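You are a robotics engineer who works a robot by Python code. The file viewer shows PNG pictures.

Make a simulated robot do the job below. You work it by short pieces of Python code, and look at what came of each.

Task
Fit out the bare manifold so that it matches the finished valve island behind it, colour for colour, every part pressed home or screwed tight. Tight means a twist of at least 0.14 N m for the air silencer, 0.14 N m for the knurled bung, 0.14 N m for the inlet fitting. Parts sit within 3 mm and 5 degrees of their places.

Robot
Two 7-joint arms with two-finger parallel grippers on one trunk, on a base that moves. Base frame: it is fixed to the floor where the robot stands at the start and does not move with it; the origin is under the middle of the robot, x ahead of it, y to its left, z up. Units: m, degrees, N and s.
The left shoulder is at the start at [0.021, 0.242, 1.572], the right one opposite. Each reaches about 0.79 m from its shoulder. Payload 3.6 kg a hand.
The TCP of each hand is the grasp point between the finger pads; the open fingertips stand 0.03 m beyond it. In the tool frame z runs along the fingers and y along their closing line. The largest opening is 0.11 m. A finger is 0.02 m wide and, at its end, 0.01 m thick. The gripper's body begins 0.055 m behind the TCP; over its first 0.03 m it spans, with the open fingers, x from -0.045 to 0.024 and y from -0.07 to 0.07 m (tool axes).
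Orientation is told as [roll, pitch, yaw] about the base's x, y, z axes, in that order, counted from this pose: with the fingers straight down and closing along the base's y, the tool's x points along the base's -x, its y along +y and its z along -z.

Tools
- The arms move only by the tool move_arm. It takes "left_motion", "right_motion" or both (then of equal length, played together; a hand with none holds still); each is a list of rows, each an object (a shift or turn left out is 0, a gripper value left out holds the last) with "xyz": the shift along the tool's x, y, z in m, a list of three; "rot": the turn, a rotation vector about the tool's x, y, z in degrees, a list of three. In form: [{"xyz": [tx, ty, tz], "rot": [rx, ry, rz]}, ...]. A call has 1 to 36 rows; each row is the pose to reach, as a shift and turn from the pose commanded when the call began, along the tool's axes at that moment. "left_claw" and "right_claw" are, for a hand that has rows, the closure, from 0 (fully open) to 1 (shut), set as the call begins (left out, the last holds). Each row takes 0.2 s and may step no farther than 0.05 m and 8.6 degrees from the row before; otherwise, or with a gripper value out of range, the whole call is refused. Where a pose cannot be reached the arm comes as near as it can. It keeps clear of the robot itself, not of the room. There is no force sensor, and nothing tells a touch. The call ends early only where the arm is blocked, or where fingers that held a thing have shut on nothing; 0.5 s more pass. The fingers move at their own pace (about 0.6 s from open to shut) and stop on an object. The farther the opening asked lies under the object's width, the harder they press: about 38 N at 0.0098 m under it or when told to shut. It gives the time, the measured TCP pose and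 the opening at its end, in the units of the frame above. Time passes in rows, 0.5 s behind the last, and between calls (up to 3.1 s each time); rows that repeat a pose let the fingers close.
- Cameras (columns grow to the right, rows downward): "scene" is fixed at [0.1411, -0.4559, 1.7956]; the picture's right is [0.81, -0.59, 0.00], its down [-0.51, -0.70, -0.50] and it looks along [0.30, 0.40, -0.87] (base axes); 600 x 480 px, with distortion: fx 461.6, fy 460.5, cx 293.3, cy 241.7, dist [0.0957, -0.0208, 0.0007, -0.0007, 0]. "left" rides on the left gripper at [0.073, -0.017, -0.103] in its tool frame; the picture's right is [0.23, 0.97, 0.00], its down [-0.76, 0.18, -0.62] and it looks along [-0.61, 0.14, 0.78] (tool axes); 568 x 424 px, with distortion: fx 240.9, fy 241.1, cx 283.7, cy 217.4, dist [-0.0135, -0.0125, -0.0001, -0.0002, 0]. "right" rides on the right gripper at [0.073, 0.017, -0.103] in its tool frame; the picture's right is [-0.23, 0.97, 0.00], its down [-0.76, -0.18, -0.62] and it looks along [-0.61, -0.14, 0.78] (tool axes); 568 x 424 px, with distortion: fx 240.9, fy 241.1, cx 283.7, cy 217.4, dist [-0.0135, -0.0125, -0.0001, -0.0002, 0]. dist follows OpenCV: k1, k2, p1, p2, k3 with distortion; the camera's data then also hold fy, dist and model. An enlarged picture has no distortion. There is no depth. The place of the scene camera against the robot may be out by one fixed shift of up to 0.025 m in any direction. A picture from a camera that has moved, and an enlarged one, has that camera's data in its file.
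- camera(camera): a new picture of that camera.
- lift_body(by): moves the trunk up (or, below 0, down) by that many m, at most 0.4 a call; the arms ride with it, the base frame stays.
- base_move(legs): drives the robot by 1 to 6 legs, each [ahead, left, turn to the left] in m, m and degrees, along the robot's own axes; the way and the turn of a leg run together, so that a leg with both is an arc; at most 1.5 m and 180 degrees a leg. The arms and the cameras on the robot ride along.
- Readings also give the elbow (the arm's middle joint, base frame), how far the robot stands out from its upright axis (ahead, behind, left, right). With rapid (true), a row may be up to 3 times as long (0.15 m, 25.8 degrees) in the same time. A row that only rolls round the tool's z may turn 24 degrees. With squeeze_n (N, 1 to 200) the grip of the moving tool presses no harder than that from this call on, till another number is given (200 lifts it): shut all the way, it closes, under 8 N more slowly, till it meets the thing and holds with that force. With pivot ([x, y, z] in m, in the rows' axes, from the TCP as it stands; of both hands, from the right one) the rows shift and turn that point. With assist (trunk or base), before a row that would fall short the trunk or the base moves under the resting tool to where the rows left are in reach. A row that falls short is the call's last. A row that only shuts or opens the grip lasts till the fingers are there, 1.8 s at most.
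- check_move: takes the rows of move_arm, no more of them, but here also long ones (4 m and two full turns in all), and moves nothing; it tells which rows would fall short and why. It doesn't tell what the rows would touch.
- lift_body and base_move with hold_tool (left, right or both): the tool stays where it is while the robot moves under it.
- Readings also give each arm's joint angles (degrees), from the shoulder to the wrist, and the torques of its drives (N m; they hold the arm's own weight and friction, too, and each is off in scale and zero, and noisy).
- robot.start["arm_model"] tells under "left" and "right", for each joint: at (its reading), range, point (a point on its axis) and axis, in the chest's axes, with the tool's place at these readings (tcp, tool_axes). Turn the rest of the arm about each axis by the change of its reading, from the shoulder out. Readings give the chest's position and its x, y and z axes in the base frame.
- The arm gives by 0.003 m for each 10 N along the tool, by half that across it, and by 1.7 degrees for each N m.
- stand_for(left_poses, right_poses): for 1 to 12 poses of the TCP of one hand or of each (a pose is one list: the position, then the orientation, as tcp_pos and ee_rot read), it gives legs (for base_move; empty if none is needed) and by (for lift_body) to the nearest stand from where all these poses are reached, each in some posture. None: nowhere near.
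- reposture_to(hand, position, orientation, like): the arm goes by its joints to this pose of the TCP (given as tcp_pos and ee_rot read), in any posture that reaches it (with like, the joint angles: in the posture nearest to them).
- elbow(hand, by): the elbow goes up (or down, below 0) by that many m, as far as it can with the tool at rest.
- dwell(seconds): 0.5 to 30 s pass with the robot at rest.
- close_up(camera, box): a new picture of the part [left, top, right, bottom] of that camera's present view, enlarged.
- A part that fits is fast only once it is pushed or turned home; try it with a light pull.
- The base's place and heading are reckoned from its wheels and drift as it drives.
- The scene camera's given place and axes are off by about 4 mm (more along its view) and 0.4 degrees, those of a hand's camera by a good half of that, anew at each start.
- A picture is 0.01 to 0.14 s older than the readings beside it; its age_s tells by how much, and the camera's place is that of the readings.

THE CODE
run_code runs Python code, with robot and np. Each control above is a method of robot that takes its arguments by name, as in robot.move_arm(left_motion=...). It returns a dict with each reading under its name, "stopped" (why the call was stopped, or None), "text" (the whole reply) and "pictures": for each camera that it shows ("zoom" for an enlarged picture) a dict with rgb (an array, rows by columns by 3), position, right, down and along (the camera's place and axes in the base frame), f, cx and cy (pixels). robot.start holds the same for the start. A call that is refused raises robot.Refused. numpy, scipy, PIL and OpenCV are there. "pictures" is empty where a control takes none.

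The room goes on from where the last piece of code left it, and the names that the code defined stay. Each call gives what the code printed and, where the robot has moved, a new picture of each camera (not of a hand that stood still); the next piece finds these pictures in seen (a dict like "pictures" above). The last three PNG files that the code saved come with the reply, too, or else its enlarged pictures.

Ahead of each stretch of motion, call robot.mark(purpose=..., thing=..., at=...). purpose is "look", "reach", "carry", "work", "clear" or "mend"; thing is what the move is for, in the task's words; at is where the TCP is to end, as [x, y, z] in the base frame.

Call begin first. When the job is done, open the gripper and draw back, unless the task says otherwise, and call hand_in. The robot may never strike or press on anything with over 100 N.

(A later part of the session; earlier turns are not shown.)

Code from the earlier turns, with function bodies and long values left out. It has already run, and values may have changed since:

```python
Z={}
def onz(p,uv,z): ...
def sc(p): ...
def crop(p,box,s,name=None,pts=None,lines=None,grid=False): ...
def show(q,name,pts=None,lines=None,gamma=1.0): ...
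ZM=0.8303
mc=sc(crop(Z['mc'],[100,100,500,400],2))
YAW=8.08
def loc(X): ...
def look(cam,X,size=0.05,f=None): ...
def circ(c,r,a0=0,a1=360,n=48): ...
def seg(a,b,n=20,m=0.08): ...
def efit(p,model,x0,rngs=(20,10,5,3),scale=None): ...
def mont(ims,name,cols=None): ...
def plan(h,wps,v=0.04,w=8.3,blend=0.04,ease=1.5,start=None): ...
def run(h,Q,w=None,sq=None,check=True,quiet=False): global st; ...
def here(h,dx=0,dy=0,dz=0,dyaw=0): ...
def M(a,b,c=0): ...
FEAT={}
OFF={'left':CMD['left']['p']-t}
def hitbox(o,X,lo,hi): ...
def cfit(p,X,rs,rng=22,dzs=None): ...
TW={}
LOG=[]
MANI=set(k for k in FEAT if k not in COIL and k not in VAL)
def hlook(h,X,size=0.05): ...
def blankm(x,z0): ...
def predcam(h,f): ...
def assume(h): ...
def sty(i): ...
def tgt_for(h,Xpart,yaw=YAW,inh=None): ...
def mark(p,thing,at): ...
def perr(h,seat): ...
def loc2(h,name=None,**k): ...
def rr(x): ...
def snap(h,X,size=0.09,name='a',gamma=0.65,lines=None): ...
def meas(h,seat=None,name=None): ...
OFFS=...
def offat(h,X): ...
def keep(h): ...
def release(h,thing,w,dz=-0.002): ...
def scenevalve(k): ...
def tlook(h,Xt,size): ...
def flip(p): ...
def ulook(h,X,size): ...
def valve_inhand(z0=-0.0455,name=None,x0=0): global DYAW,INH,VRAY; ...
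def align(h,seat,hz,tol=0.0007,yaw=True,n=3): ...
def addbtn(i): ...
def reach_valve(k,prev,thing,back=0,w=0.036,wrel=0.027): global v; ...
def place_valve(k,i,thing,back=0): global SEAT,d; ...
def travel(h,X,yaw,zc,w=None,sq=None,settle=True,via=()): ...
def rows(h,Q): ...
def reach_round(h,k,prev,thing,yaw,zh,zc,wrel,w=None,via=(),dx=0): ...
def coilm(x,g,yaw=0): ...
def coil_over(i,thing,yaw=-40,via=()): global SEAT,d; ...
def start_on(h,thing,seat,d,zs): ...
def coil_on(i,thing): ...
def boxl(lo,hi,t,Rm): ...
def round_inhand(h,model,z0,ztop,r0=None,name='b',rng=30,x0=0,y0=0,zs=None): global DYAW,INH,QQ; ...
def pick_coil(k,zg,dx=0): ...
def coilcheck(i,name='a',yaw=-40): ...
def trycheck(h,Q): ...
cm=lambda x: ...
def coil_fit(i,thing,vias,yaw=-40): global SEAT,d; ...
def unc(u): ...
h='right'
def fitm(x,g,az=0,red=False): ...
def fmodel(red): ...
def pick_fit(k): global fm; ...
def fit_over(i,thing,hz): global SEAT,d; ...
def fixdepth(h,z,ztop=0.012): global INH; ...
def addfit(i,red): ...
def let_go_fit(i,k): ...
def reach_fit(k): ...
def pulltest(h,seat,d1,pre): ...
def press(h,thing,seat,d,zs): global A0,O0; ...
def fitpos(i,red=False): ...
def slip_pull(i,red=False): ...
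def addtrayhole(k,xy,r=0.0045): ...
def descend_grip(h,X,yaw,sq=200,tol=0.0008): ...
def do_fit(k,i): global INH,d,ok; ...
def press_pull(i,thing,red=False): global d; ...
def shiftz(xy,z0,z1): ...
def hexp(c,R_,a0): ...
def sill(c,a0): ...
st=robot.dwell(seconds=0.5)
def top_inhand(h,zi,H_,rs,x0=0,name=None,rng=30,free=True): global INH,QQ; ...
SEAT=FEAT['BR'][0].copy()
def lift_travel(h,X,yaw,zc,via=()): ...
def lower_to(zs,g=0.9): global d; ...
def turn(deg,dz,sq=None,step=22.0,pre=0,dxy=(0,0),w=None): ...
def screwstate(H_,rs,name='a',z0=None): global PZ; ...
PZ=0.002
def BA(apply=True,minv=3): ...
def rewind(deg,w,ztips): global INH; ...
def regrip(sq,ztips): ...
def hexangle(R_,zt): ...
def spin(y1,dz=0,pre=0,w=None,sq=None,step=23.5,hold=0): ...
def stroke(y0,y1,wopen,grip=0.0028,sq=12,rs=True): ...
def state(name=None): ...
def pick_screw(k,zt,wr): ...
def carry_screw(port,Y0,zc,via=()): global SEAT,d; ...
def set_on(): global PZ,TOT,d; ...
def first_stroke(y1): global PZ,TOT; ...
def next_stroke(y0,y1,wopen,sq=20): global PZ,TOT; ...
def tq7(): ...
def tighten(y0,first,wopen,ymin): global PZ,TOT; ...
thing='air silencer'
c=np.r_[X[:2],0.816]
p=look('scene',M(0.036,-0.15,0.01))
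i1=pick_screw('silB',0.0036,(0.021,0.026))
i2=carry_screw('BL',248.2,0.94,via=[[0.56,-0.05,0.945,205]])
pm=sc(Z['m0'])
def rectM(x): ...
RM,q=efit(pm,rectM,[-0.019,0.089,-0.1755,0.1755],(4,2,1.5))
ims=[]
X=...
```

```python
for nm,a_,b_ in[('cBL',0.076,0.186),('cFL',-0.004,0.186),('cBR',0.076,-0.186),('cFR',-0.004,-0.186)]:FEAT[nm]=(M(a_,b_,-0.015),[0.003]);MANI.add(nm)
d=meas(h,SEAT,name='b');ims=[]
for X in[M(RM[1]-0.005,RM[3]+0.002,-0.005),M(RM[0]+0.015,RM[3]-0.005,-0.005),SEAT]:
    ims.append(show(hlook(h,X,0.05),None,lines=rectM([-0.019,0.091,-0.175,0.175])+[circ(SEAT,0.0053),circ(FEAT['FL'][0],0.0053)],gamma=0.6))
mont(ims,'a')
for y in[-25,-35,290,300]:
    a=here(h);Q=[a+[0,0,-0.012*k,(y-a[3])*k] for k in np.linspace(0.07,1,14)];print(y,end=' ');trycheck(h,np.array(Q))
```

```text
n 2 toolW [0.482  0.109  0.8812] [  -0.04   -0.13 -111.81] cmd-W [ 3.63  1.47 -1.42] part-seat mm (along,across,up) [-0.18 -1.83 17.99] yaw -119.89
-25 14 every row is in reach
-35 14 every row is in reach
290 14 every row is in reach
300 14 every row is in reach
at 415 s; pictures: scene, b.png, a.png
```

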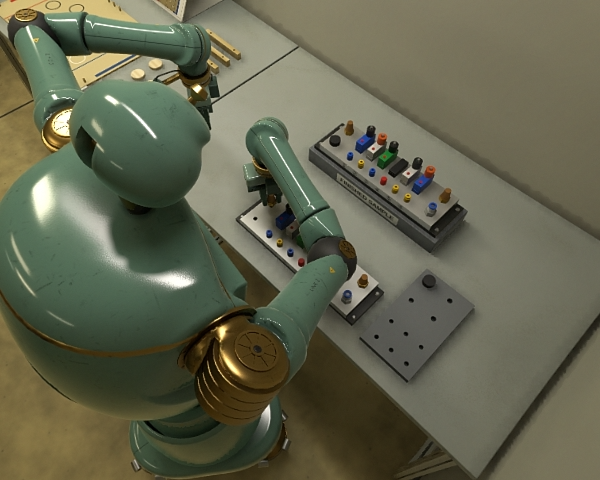

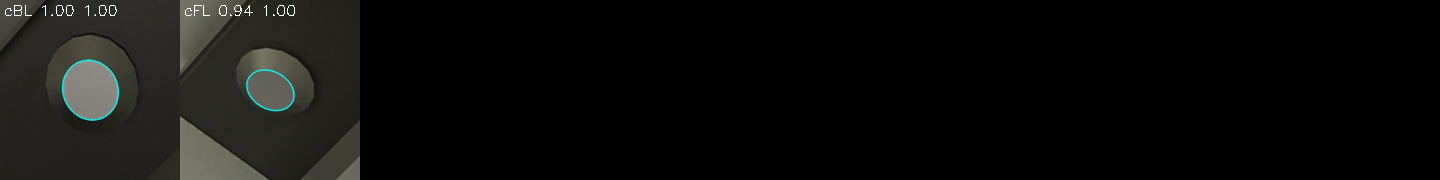

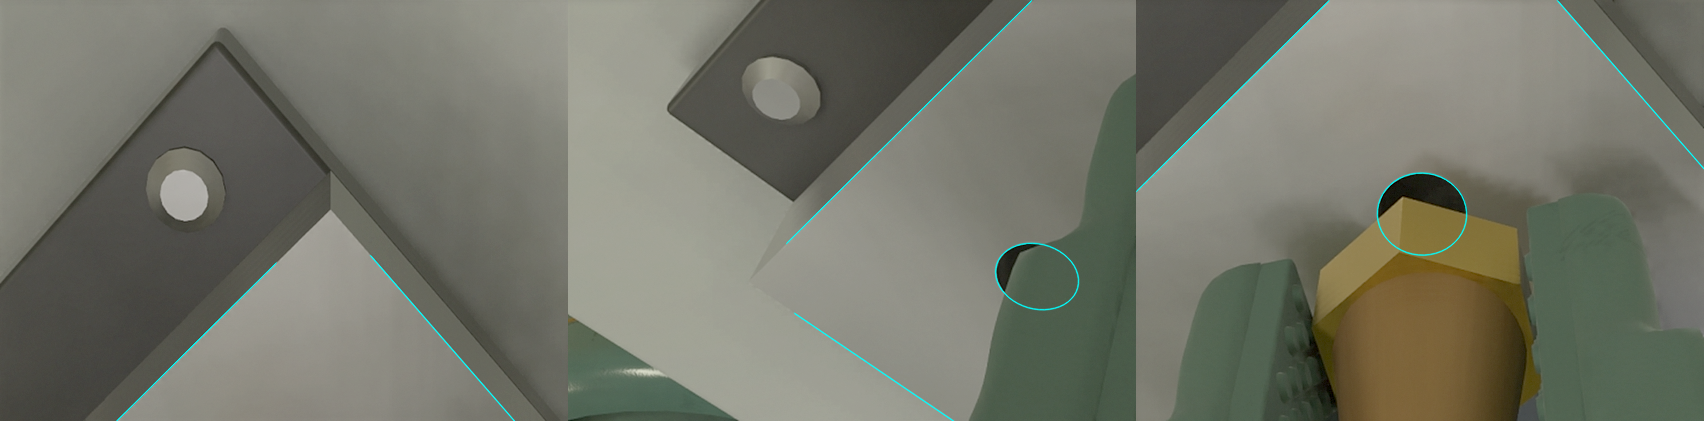

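```python
def start_on(h,thing,seat,d,zs):
    a=here(h,-d[0],-d[1],-d[2]);mark('work',thing,a);run(h,[a+[0,0,z,0] for z in zs],quiet=True);d=meas(h,seat)
    assert d[2]<zs[-1]+0.0028 and len(LOG[-1]['V'])>=2,'caught'
    return d
def set_on():
    global d,PZ,TOT
    assert len(LOG[-1]['V'])>=2
    d=align(h,SEAT,0.0145,tol=0.0018,yaw=False,n=2)
    d=start_on(h,thing,SEAT,d*[0.9,0.9,1],[min(0.0145,d[2]),0.013,0.011,0.009,0.007])
    a=here(h,-0.6*d[0],-0.6*d[1]);a[2]=TW[h][0][2]-d[2]-0.0008;run(h,[a+[0,0,z,0] for z in[0.0045,0.0022]]);OFF[h][2]=-0.002;d=meas(h,SEAT);PZ=0.004;TOT=0
    assert 0.003<d[2]<0.0056
keep(h);set_on();i0=state();i1=first_stroke(-35);i2=next_stroke(290,-35,0.033);mont([i0,i1,i2],'a')
```

```text
part-seat mm (along,across,up) [-0.18 -1.83 17.99] yaw -119.89
n 2 toolW [0.4826 0.1107 0.878 ] [  -0.08   -0.18 -111.84] cmd-W [ 2.98  1.62 -1.74] part-seat mm (along,across,up) [ 0.59 -0.25 14.82] yaw -119.92
n 2 toolW [0.4816 0.1112 0.8694] [  -0.17   -0.1  -111.9 ] cmd-W [ 3.37  1.25 -1.  ] part-seat mm (along,across,up) [-0.3   0.46  6.27] yaw -119.98
right t 417.4 cmd [0.4852 0.1122 0.8646] 248.2 err mm [ 1.3 -0.2  2.6] rot [-0.1, -0.1, -111.6] w 0.0234 
   q [66.4, -16.0, -76.2, 75.0, 97.8, -126.8, -120.2] tq [8.77, -4.05, 2.08, 1.66, -0.09, -0.14, -0.31]
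n 2 toolW [0.482  0.111  0.8682] [  -0.03   -0.07 -111.87] cmd-W [ 3.24  1.19 -3.64] part-seat mm (along,across,up) [0.09 0.2  5.04] yaw -119.95
n 2 toolW [0.482  0.111  0.8682] [  -0.03   -0.07 -111.87] cmd-W [ 3.24  1.19 -3.64] part-seat mm (along,across,up) [0.1  0.2  5.04] yaw -119.95
part height mm 4.4 off axis 0.0001 q 0.92 scale 1.001 tips over plate 7.92
hex angle 0.5 q 1.0
abs hex 8.7
yaw -35 j7 157.9 w 0.0239 tq [11.07, -1.69, 3.09, 1.23, -0.05, -0.24, -0.2]
total 283.2
n 7 toolW [0.4811 0.1109 0.867 ] [  0.04  -0.16 -35.1 ] cmd-W [ 4.13  1.26 -3.24] part-seat mm (along,across,up) [-0.18  0.02  3.85] yaw -43.18
part height mm 3.4 off axis 0.0 q 0.92 scale 0.999 tips over plate 6.73
hex angle 1.1 q 0.95
abs hex 26.0
yaw 290 j7 -162.1 w 0.0326 tq [11.61, -5.74, 2.92, 2.8, -0.22, -0.21, -0.2]
yaw -35 j7 158.1 w 0.0239 tq [12.11, -0.9, 3.88, 0.53, -0.64, -0.42, -0.21]
total 608.2 expected height 2.41
n 7 toolW [0.4806 0.1114 0.8662] [ -0.22   0.21 -35.16] cmd-W [ 4.58  0.79 -1.72] part-seat mm (along,across,up) [-0.82  0.59  3.05] yaw -43.24
part height mm 2.5 off axis 0.0 q 0.92 scale 0.998 tips over plate 5.93
hex angle -23.7 q 1.0
abs hex 1.2
at 429 s; pictures: scene, right, a.png
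```

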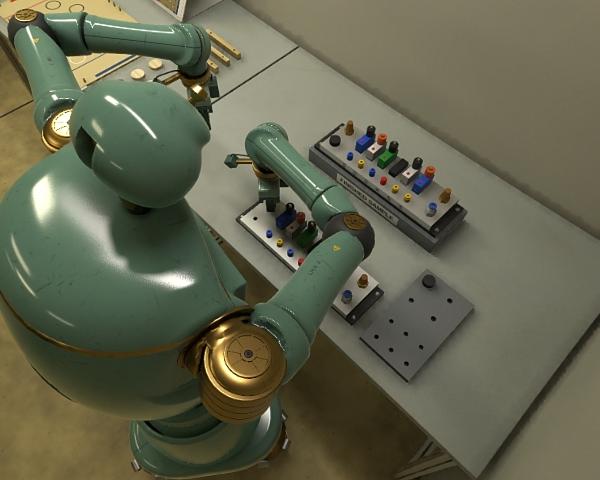

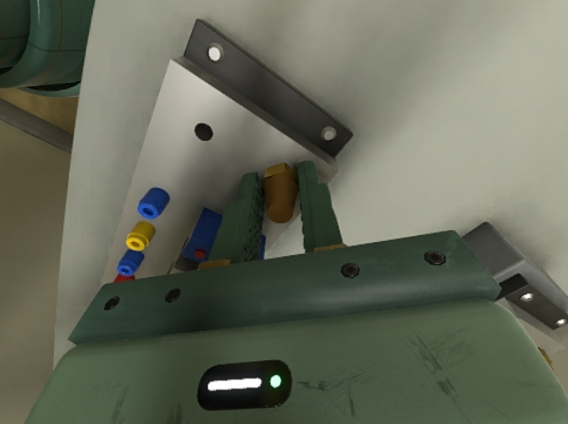

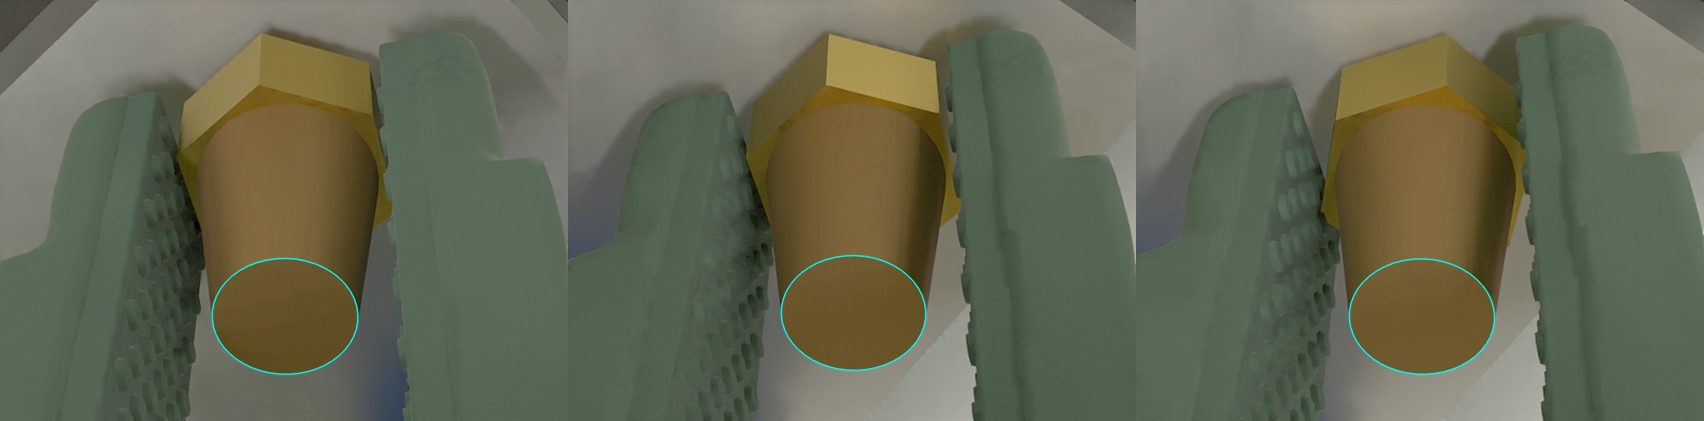

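```python
i0=next_stroke(290,-35,0.033);assert tq7()<0.1
i1=next_stroke(290,-35,0.033);assert tq7()<0.1
i2=tighten(170,1444-TOT,0.033,-40);mont([i0,i1,i2],'a')
```

```text
yaw 290 j7 -161.9 w 0.033 tq [11.12, -5.13, 3.01, 3.2, -0.23, -0.15, -0.22]
yaw -35 j7 158.4 w 0.0237 tq [12.11, -2.68, 3.58, 0.29, -0.6, -0.14, -0.21]
total 933.2 expected height 1.51
n 7 toolW [0.4808 0.1114 0.8657] [ -0.32  -0.09 -35.24] cmd-W [ 4.44  0.8  -2.07] part-seat mm (along,across,up) [-0.59  0.4   2.5 ] yaw -43.32
part height mm 1.5 off axis 0.0 q 0.92 scale 1.0 tips over plate 5.38
hex angle 10.9 q 1.0
abs hex 35.7
yaw 290 j7 -162.4 w 0.0329 tq [11.45, -5.89, 2.96, 2.82, -0.11, -0.26, -0.24]
yaw -35 j7 158.4 w 0.0235 tq [10.95, -2.28, 3.08, 0.55, -0.55, -0.08, -0.2]
total 1258.2 expected height 0.61
n 7 toolW [0.4812 0.111  0.8656] [ -0.28  -0.28 -34.88] cmd-W [ 4.03  1.19 -2.9 ] part-seat mm (along,across,up) [-0.14 -0.1   2.43] yaw -42.96
part height mm 0.6 off axis 0.0 q 0.92 scale 0.999 tips over plate 5.3
hex angle -14.2 q 1.0
abs hex 10.9
yaw 170 j7 -43.5 w 0.0325 tq [11.32, -5.13, 3.41, 2.69, -0.32, -0.26, -0.22]
yaw -15.799999999999955 j7 139.6 w 0.0237 tq [12.95, -2.11, 3.71, 0.34, -0.56, -0.38, 0.03]
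total 1444.0 torque 0.27
n 12 toolW [0.4805 0.111  0.8637] [ -0.11   0.17 -15.73] cmd-W [ 4.73  1.23 -1.69] part-seat mm (along,across,up) [-0.83  0.23  0.49] yaw -23.81
part height mm 0.2 off axis 0.0 q 0.96 scale 0.999 tips over plate 3.37
hex angle -36.0 q 1.0
abs hex 8.3
at 450 s; pictures: scene, right, a.png
```

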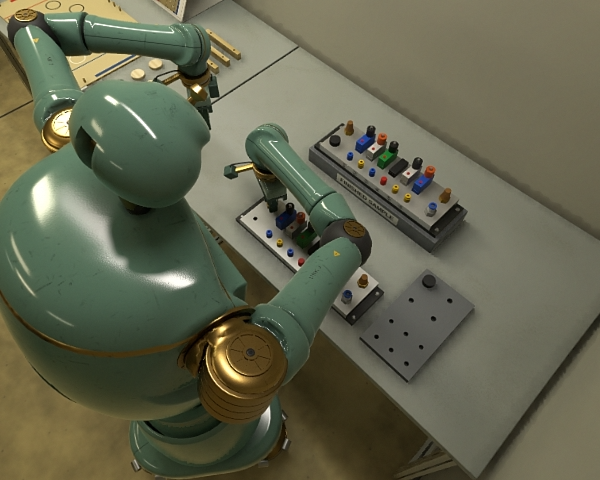

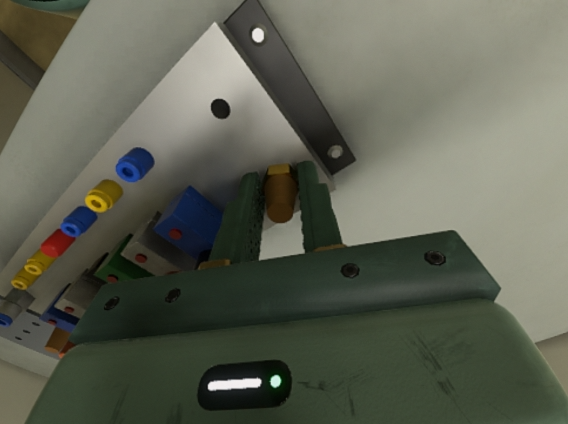

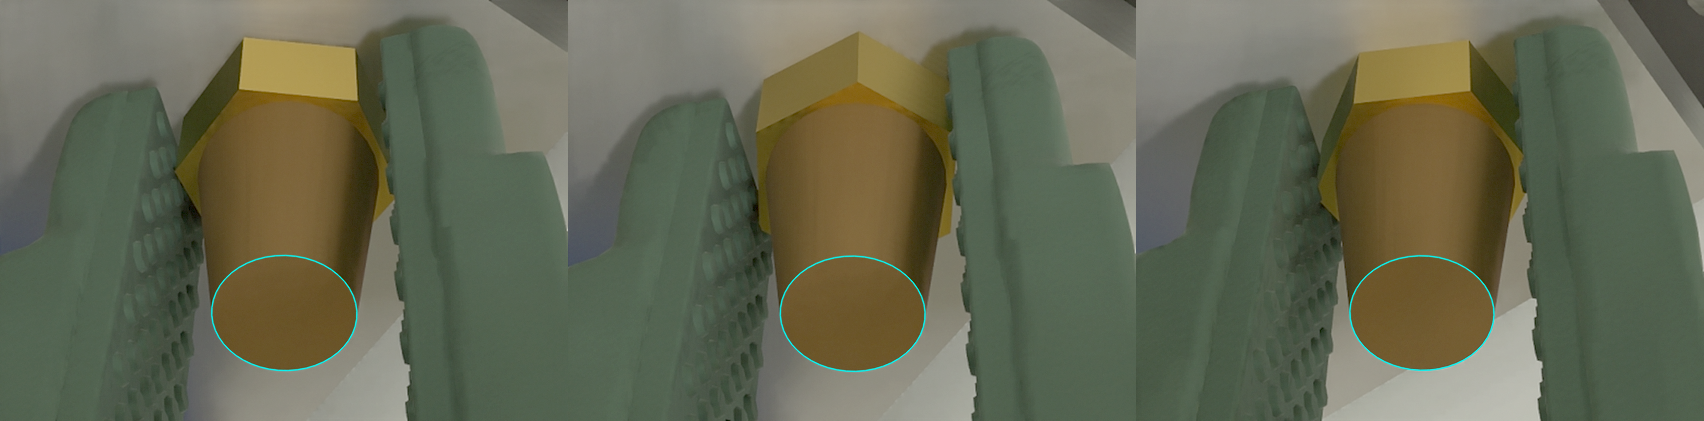

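```python
release(h,thing,0.037,dz=0.001);state();FEAT['sBL']=(FEAT['BL'][0]+[0,0,0.0362],[0.007])
thing='knurled bung';X=np.r_[FEAT['bung'][0][:2],0.876];mark('reach',thing,X-[0,0,0.024])
YD=0.1;travel(h,X,135,0.935,via=[[0.57,-0.02,0.935,40]]);YD=0;loc2(h,name='b');c=np.r_[X[:2],0.816]
show(hlook(h,c+[0,0,0.012],0.04),'a',lines=[circ(c+[0,0,z],0.014) for z in[0,0.004,0.018]],gamma=0.5)
```

```text
released 0.0374
n 13 toolW [0.4806 0.1105 0.8646] [ -0.32  -0.23 -15.83] cmd-W [ 4.6   1.67 -1.65] part-seat mm (along,across,up) [-0.61 -0.43  1.46] yaw -23.91
part height mm 0.2 off axis 0.0 q 0.92 scale 0.999 tips over plate 4.33
hex angle -35.7 q 1.0
abs hex 8.5
right t 455.9 cmd [ 0.6544 -0.2681  0.8755] 135.0 err mm [-1.4 -0.7  0.5] rot [0.2, 0.2, 135.0] w 0.0374 
   q [59.2, 28.1, -43.8, 83.7, 101.6, -135.2, -49.2] tq [14.52, 1.56, 3.27, 2.75, -0.26, -0.22, -0.2]
locate right {'tb1': 0.06, 'tr': 0.05, 'ty3': 0.07, 'tb2': 0.09, 'bung': 0.19, 'tinlet': 0.17}
  toolW [ 0.6484 -0.2694  0.8761] [  0.18   0.11 135.03] cmd-W [ 5.98  1.25 -0.65] camread-W [5.18 2.62 0.66] dr [ 0.04 -0.05  0.03]
at 456 s; pictures: scene, right, b.png, a.png
```

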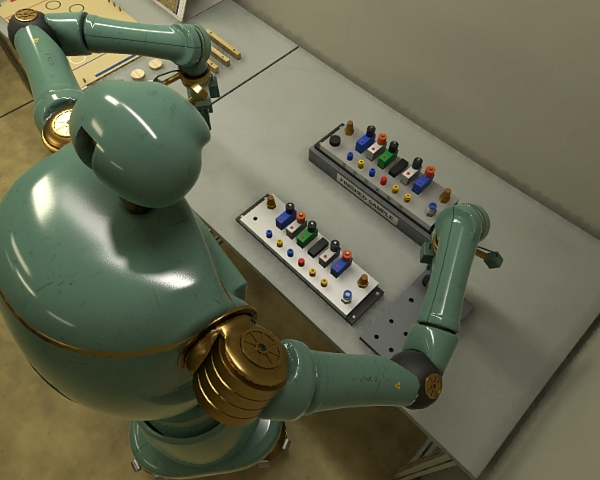

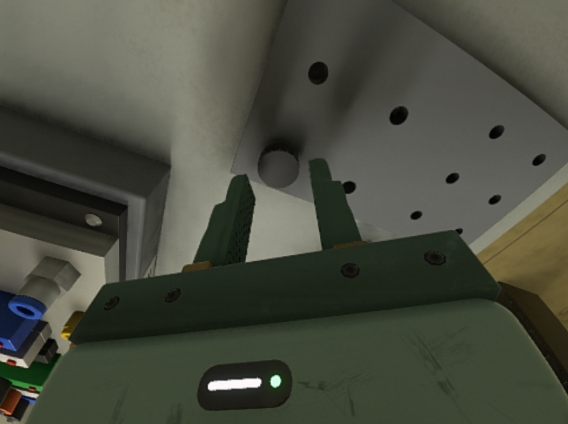

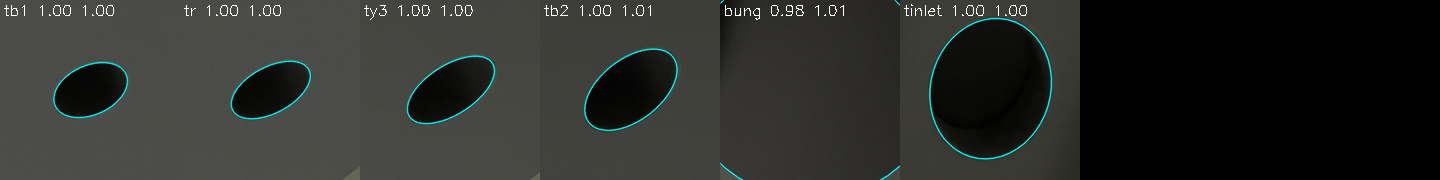

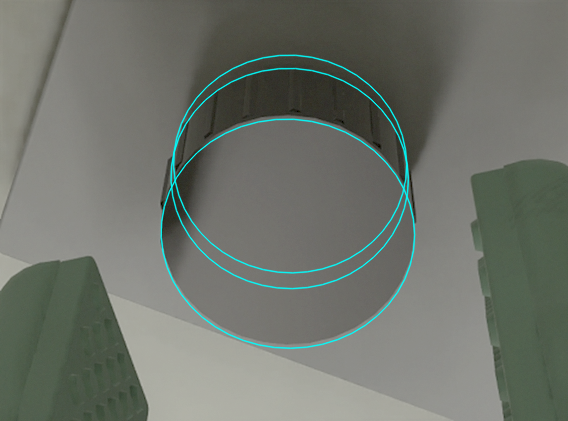

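```python
PT=(0.0178,[0.014]);HX=None
i1=pick_screw('bung',0.005,(0.024,0.030));i2=carry_screw('FL',288,0.957);mont([i1,i2,show(hlook(h,SEAT,0.06),None,lines=rectM([-0.019,0.091,-0.175,0.175])+[circ(SEAT,0.0053)],gamma=0.6)],'a')
for y in[-25,-33,300]:
    a=here(h);Q=[a+[0,0,-0.014*k,(y-a[3])*k] for k in np.linspace(0.06,1,16)];print(y,end=' ');trycheck(h,np.array(Q))
```

```text
n 4 toolW [ 0.6511 -0.2688  0.8505] [  0.15   0.12 134.96] cmd-W [ 4.64  1.19 -0.11] 
trim [ 0.0013  0.0001 -0.0005]
right t 457.8 cmd [ 0.6547 -0.2676  0.8508] 135.0 err mm [ 0.5  0.4 -0.6] rot [0.0, 0.0, 134.8] w 0.026 
   q [56.6, 26.7, -42.7, 81.2, 95.4, -130.5, -54.5] tq [14.59, 1.33, 3.03, 3.06, -0.22, -0.29, -0.22]
n 4 toolW [ 0.6507 -0.2689  0.8506] [ -0.01  -0.03 134.93] cmd-W [3.95 1.23 0.2 ] 
zi 0.03461274323463048
in hand [  0.85  -0.09 -34.64] k 1.001 0.999 q 0.79
right t 462.7 cmd [0.4315 0.1041 0.881 ] 288.0 err mm [0.6 0.7 0.3] rot [-0.1, -0.3, -72.0] w 0.026 
   q [64.4, -14.5, -78.5, 87.7, 104.9, -135.7, -143.7] tq [10.3, -4.89, 3.33, 3.01, -0.24, -0.2, -0.22]
in hand [  0.79  -0.12 -34.58] k 1.002 0.997 q 0.77
n 4 toolW [0.428  0.1038 0.8819] [ -0.08  -0.37 -72.29] cmd-W [ 3.57  0.28 -0.93] part-seat mm (along,across,up) [ 0.04 -0.09 17.06] yaw -80.37
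-25 16 every row is in reach
-33 16 every row is in reach
300 16 every row is in reach
at 463 s; pictures: scene, right, b.png, a.png
```

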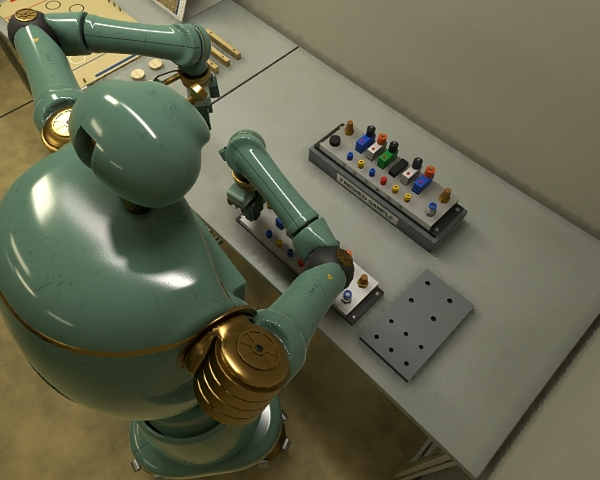

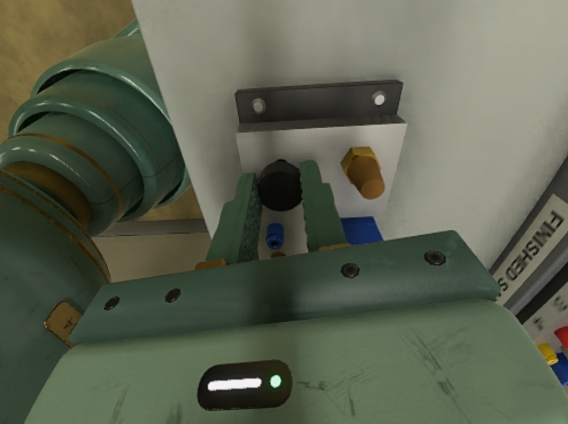

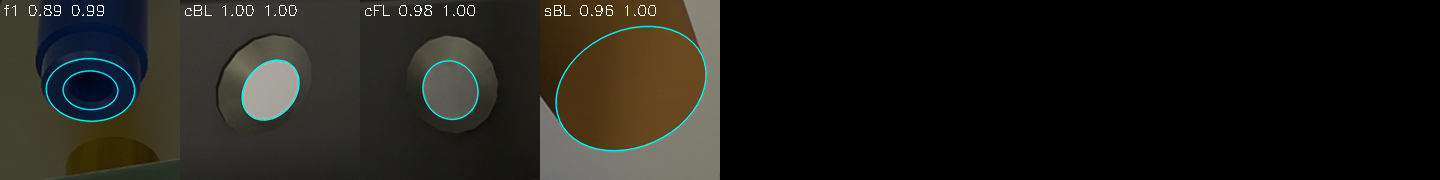

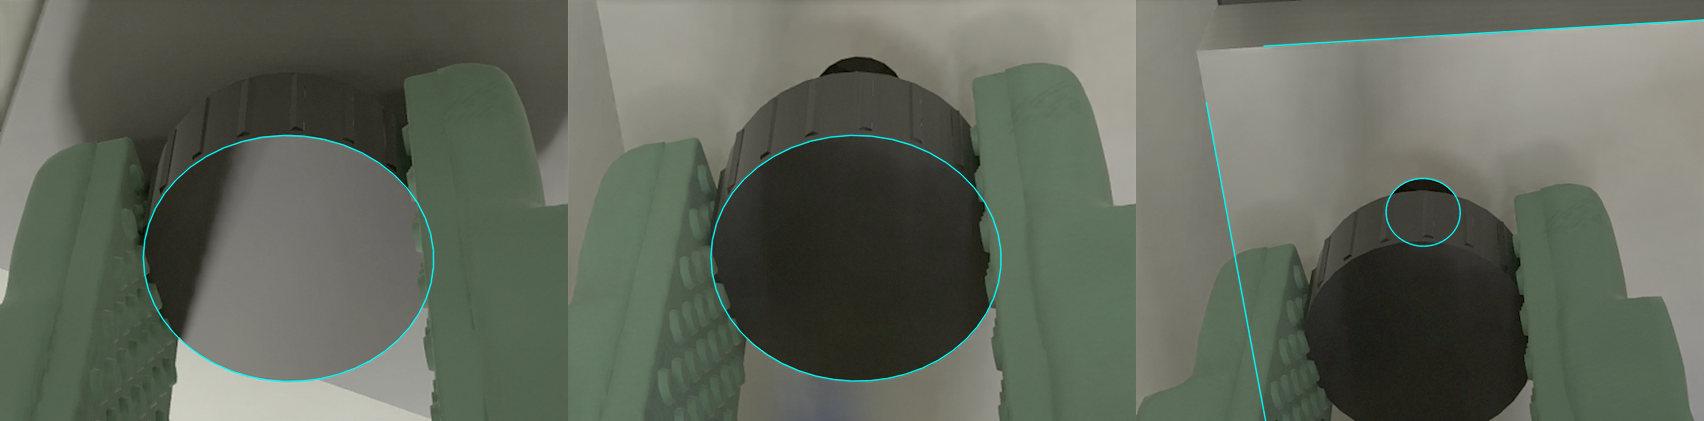

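```python
set_on(); print(d); i0=state(); i1=first_stroke(-25); print(tq7()); mont([i0,i1],'a')
```

```text
part-seat mm (along,across,up) [ 0.04 -0.09 17.06] yaw -80.37
n 3 toolW [0.428  0.1033 0.8724] [ -0.01  -0.18 -72.33] cmd-W [ 3.47  0.92 -1.41] part-seat mm (along,across,up) [ 0.03 -0.54  7.48] yaw -80.41
right t 465.0 cmd [0.4314 0.1045 0.8663] 288.0 err mm [-0.6 -1.1  1.7] rot [-0.1, -0.2, -72.2] w 0.026 
   q [62.4, -14.3, -78.7, 86.9, 101.7, -134.3, -145.9] tq [9.42, -4.67, 2.76, 2.94, -0.18, -0.22, -0.31]
n 3 toolW [0.4279 0.1038 0.8683] [ -0.14  -0.26 -72.32] cmd-W [ 3.57  0.7  -1.99] part-seat mm (along,across,up) [-0.12 -0.04  3.4 ] yaw -80.4
[-0.0001 -0.0001  0.0034]
n 3 toolW [0.4279 0.1038 0.8683] [ -0.13  -0.26 -72.33] cmd-W [ 3.57  0.69 -2.  ] part-seat mm (along,across,up) [-0.12 -0.04  3.4 ] yaw -80.41
part height mm 3.3 off axis 0.0001 q 0.85 scale 0.989 tips over plate 7.99
yaw -25 j7 157.3 w 0.027 tq [10.24, -2.26, 3.26, -0.08, -0.65, 0.05, -0.23]
total 313.0
n 3 toolW [0.4273 0.1035 0.8679] [ -0.23   0.11 -25.35] cmd-W [ 4.11  1.01 -2.45] part-seat mm (along,across,up) [-0.19  0.07  2.98] yaw -33.43
part height mm 2.7 off axis 0.0 q 0.77 scale 0.998 tips over plate 7.57
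0.009999999999999981
at 468 s; pictures: scene, right, a.png
```

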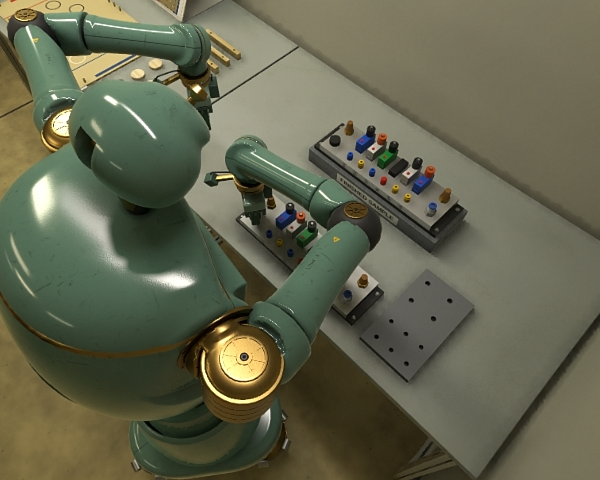

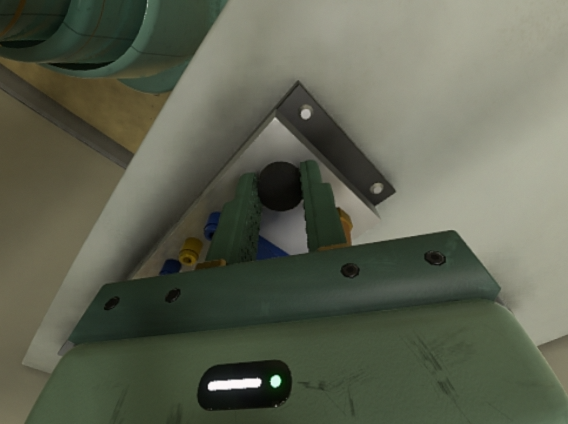

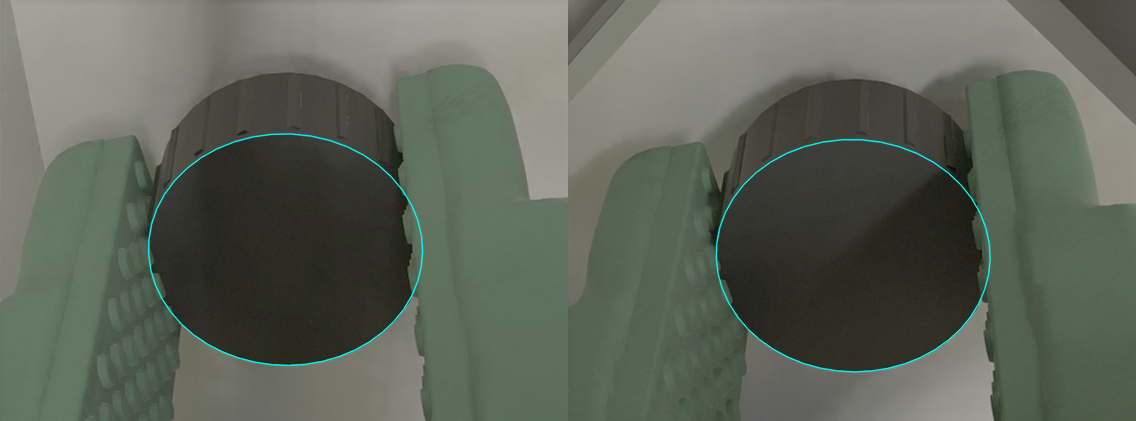

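```python
DXY=np.array([0.0005,-0.0007])
def spin(y1,dz=0,pre=0,w=None,sq=None,step=23.5,hold=0):
    global DXY
    a=here(h);deg=a[3]-y1;n=int(np.ceil(abs(deg)/step))+1;sp=np.ones(n);sp[0]=sp[-1]=0.5;s=np.cumsum(sp)/sp.sum()
    Q=([a] if w is not None else [])+[a+[DXY[0]*k,DXY[1]*k,pre*min(1,(j+1)/2)+dz*k,-deg*k] for j,k in enumerate(s)];Q+=[Q[-1]]*hold
    DXY=np.zeros(2)
    run(h,Q,w=w,sq=sq,quiet=True);print('yaw',y1,'j7',st['right_joint angles'][6],'w',st['right_width'],'tq',st['right_joint torques'])
mark('work',thing,here(h))
i2=next_stroke(298,-25,0.036); print(tq7()); mont([i1,i2],'a')
```

```text
yaw 298 j7 -156.3 w 0.0358 tq [9.72, -5.34, 3.26, 2.96, -0.27, -0.16, -0.25]
yaw -25 j7 158.1 w 0.0269 tq [10.42, -2.49, 3.49, 1.29, 0.28, -0.06, -0.24]
total 636.0 expected height 2.33
n 3 toolW [0.4279 0.1031 0.866 ] [ -0.15  -0.15 -25.34] cmd-W [ 4.03  0.75 -1.57] part-seat mm (along,across,up) [ 0.47 -0.49  1.12] yaw -33.42
part height mm 1.7 off axis 0.0001 q 0.77 scale 0.991 tips over plate 5.71
0.0
at 476 s; pictures: scene, a.png
```

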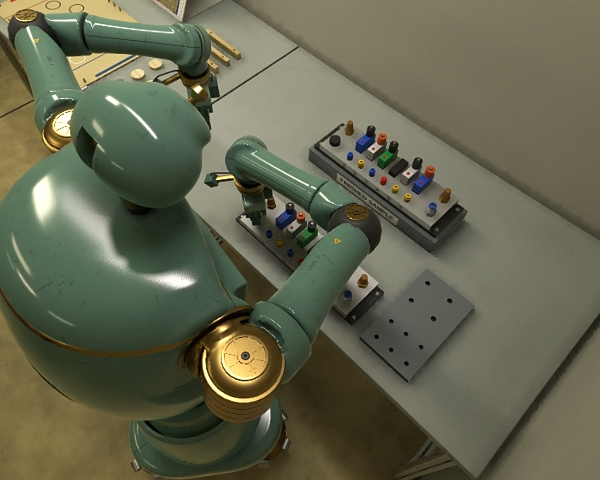

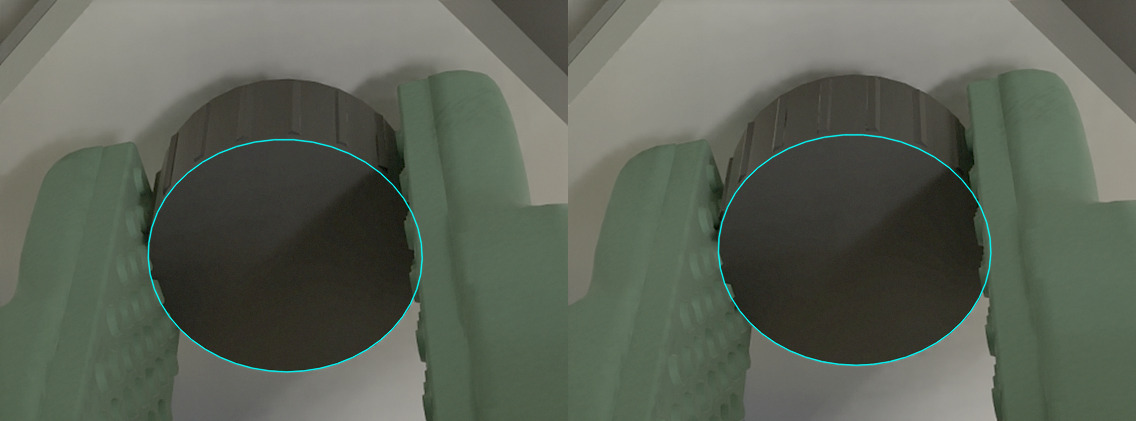

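```python
i3=next_stroke(298,-25,0.036); print(tq7()); assert tq7()<0.1
i4=next_stroke(298,-25,0.036); print(tq7()); mont([i3,i4],'a')
```

```text
yaw 298 j7 -156.3 w 0.0359 tq [10.52, -6.09, 3.04, 2.79, -0.12, -0.18, -0.22]
yaw -25 j7 157.7 w 0.0267 tq [11.67, -1.98, 4.14, 0.49, -0.44, -0.14, -0.2]
total 959.0 expected height 1.44
n 3 toolW [0.428  0.1031 0.8656] [ -0.17   0.11 -25.4 ] cmd-W [ 3.94  0.7  -2.02] part-seat mm (along,across,up) [ 0.43 -0.37  0.67] yaw -33.48
part height mm 0.8 off axis 0.0 q 0.62 scale 0.991 tips over plate 5.26
0.03999999999999998
yaw 298 j7 -156.2 w 0.0359 tq [10.52, -5.6, 2.97, 2.87, -0.25, -0.14, -0.22]
yaw -25 j7 157.6 w 0.0269 tq [11.73, -2.35, 4.36, 0.04, -0.54, 0.0, -0.19]
total 1282.0 expected height 0.54
n 3 toolW [0.4285 0.1029 0.8648] [ -0.33   0.06 -25.24] cmd-W [ 3.46  0.86 -2.13] part-seat mm (along,across,up) [ 0.85 -0.7  -0.12] yaw -33.32
part height mm -0.0 off axis 0.0001 q 0.67 scale 0.991 tips over plate 4.47
0.04999999999999999
at 492 s; pictures: scene, a.png
```

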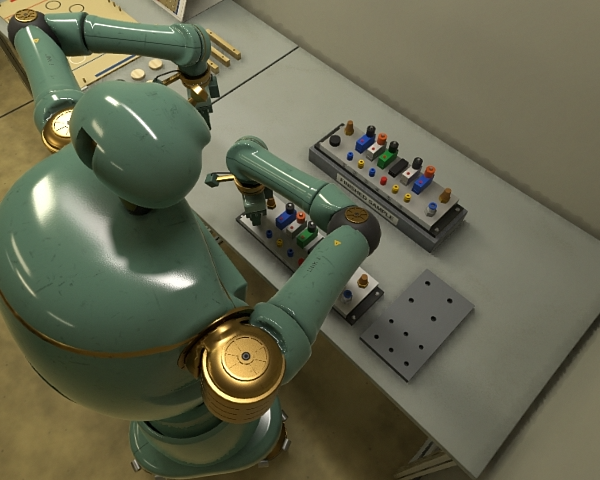

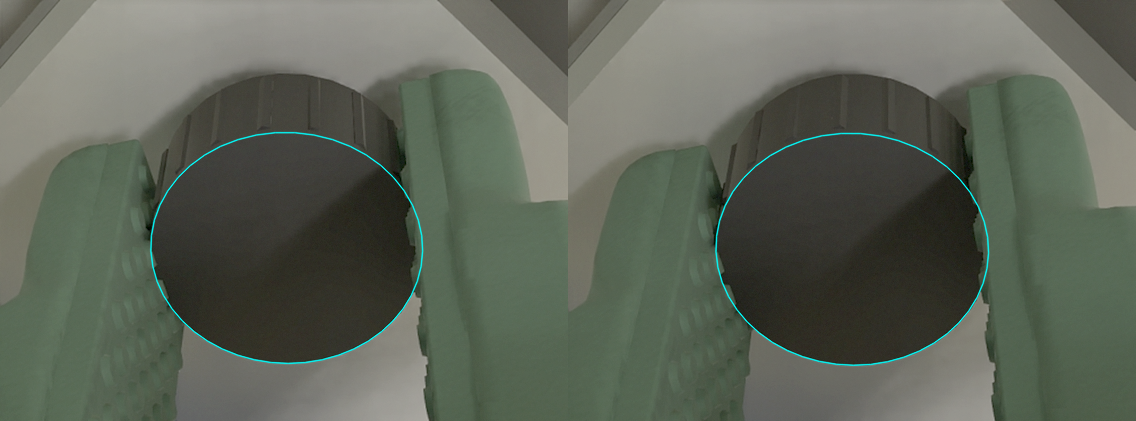

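```python
i5=tighten(178,1442-TOT,0.036,-33); print(tq7()); mont([i4,i5],'a')
```

```text
yaw 178 j7 -39.4 w 0.0357 tq [10.61, -4.05, 3.56, 2.47, -0.33, -0.18, -0.24]
yaw 18.0 j7 115.5 w 0.0263 tq [10.46, -2.78, 4.11, 1.66, 0.37, 0.31, 0.24]
total 1442.0 torque 0.48
n 6 toolW [0.4283 0.103  0.8634] [-0.02  0.   18.56] cmd-W [ 3.66  0.79 -1.33] part-seat mm (along,across,up) [ 1.02  0.09 -1.5 ] yaw 10.48
part height mm -0.6 off axis 0.0001 q 0.83 scale 0.989 tips over plate 3.09
0.48
at 498 s; pictures: scene, right, a.png
```

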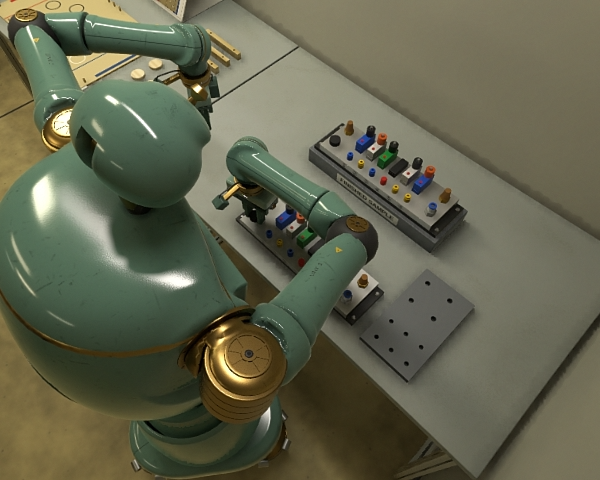

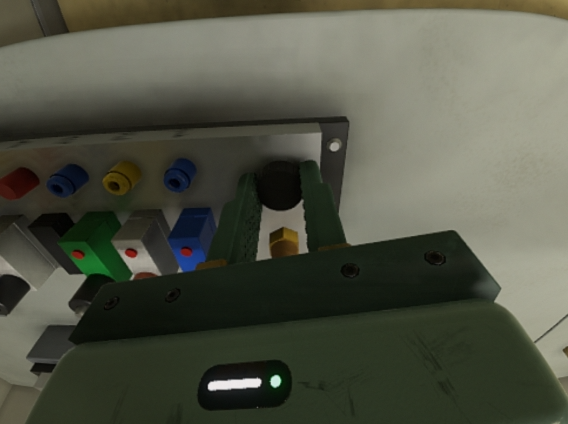

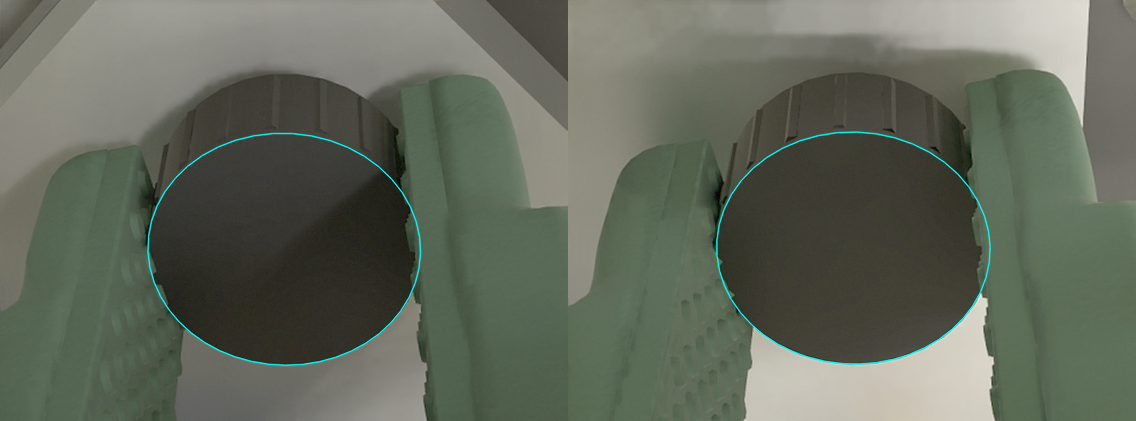

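```python
release(h,thing,0.037,dz=0.001); i6=state(); mont([i5,i6],'a')
```

```text
released 0.0373
n 6 toolW [0.4262 0.1037 0.8641] [ 0.03 -0.07 17.89] cmd-W [ 5.75  0.11 -1.01] part-seat mm (along,across,up) [-0.92  1.08 -0.82] yaw 9.81
part height mm -0.6 off axis 0.0001 q 0.85 scale 0.998 tips over plate 3.77
at 498 s; pictures: scene, right, a.png
```

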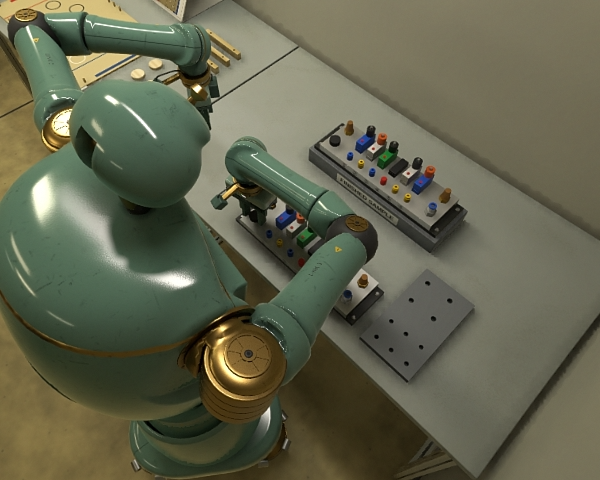

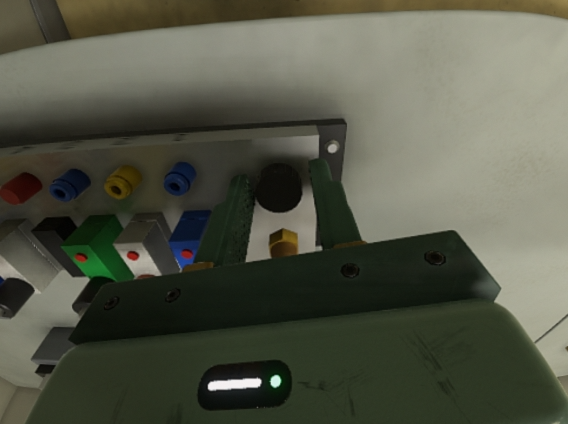

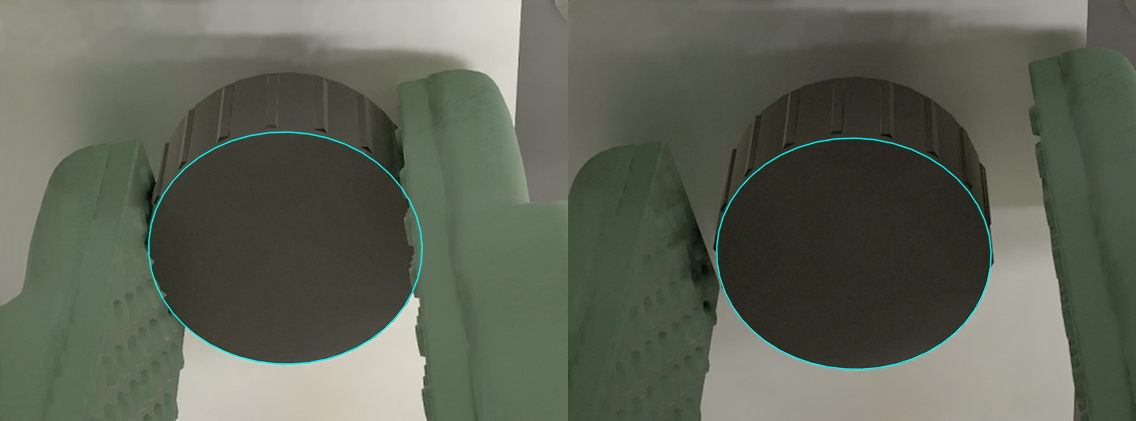

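```python
a=here(h); end=[0.42,-0.42,0.99,8]
mark('clear',thing,end)
Q=np.array(plan(h,[[a[0],a[1],0.965,a[3]],end])); print(np.round(Q,3))
k=int(np.argmax(Q[:,2]>0.945))
run(h,Q[:k+1],quiet=True); run(h,Q[k+1:],w=0.10)
from PIL import Image
p=robot.camera(camera='scene')['pictures']['scene']; Image.fromarray(p['rgb']).save('a.png')
```

```text
[[ 0.432  0.104  0.876 18.   ]
 [ 0.432  0.104  0.915 18.   ]
 [ 0.432  0.096  0.953 17.853]
 [ 0.431  0.061  0.967 17.188]
 [ 0.43   0.022  0.969 16.443]
 [ 0.429 -0.017  0.971 15.698]
 [ 0.428 -0.056  0.973 14.953]
 [ 0.427 -0.095  0.974 14.208]
 [ 0.427 -0.134  0.976 13.463]
 [ 0.426 -0.173  0.978 12.718]
 [ 0.425 -0.212  0.98  11.973]
 [ 0.424 -0.251  0.982 11.228]
 [ 0.423 -0.29   0.984 10.483]
 [ 0.422 -0.329  0.986  9.738]
 [ 0.421 -0.368  0.988  8.993]
 [ 0.42  -0.407  0.989  8.248]
 [ 0.42  -0.42   0.99   8.   ]]
right t 502.6 cmd [ 0.42 -0.42  0.99] 8.0 err mm [-2.4  0.6  1.4] rot [0.2, -0.2, 8.1] w 0.0996 
   q [92.4, 93.4, -80.9, 136.6, 128.1, -111.0, 71.2] tq [4.36, 0.96, 3.6, -0.43, -0.24, -0.27, -0.21]
at 503 s; pictures: scene, right, a.png
```

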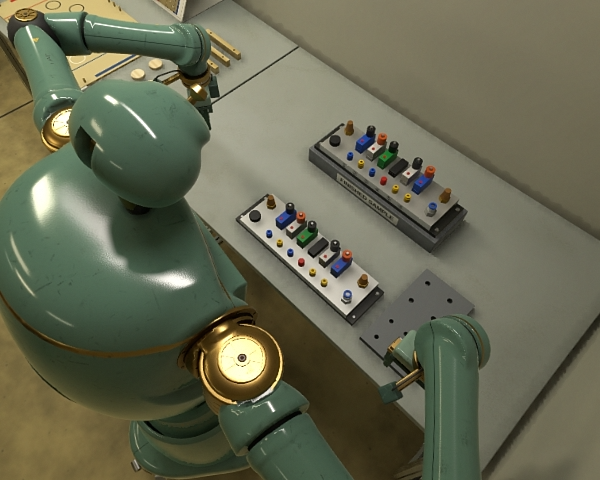

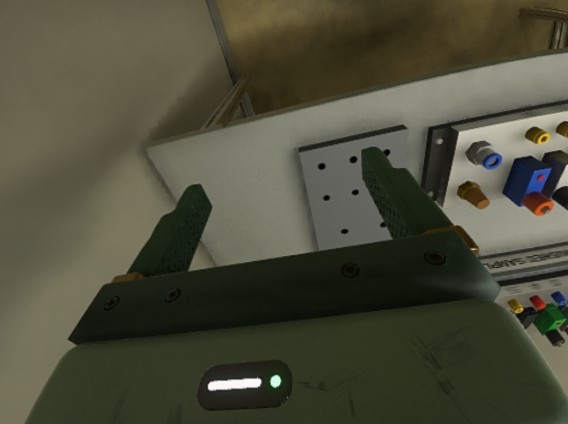

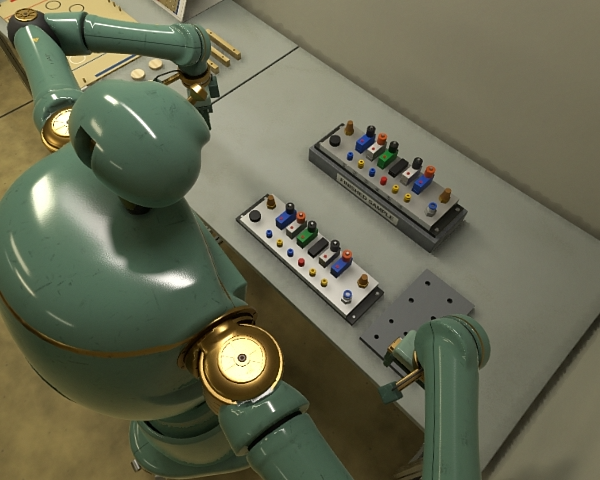

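```python
def cz(box,cam='scene'): return robot.close_up(camera=cam,box=box)['pictures']['zoom']['rgb']
A=[cz([232,188,332,268]),cz([308,112,408,192])]
B=[cz([288,236,388,316]),cz([370,150,470,230])]
Image.fromarray(np.hstack(A)).save('a.png');Image.fromarray(np.hstack(B)).save('b.png')
s0=robot.start['pictures']['scene']['rgb']
Image.fromarray(np.hstack([s0,p['rgb']])).save('c.png')
```

```text
at 503 s; pictures: a.png, b.png, c.png
```

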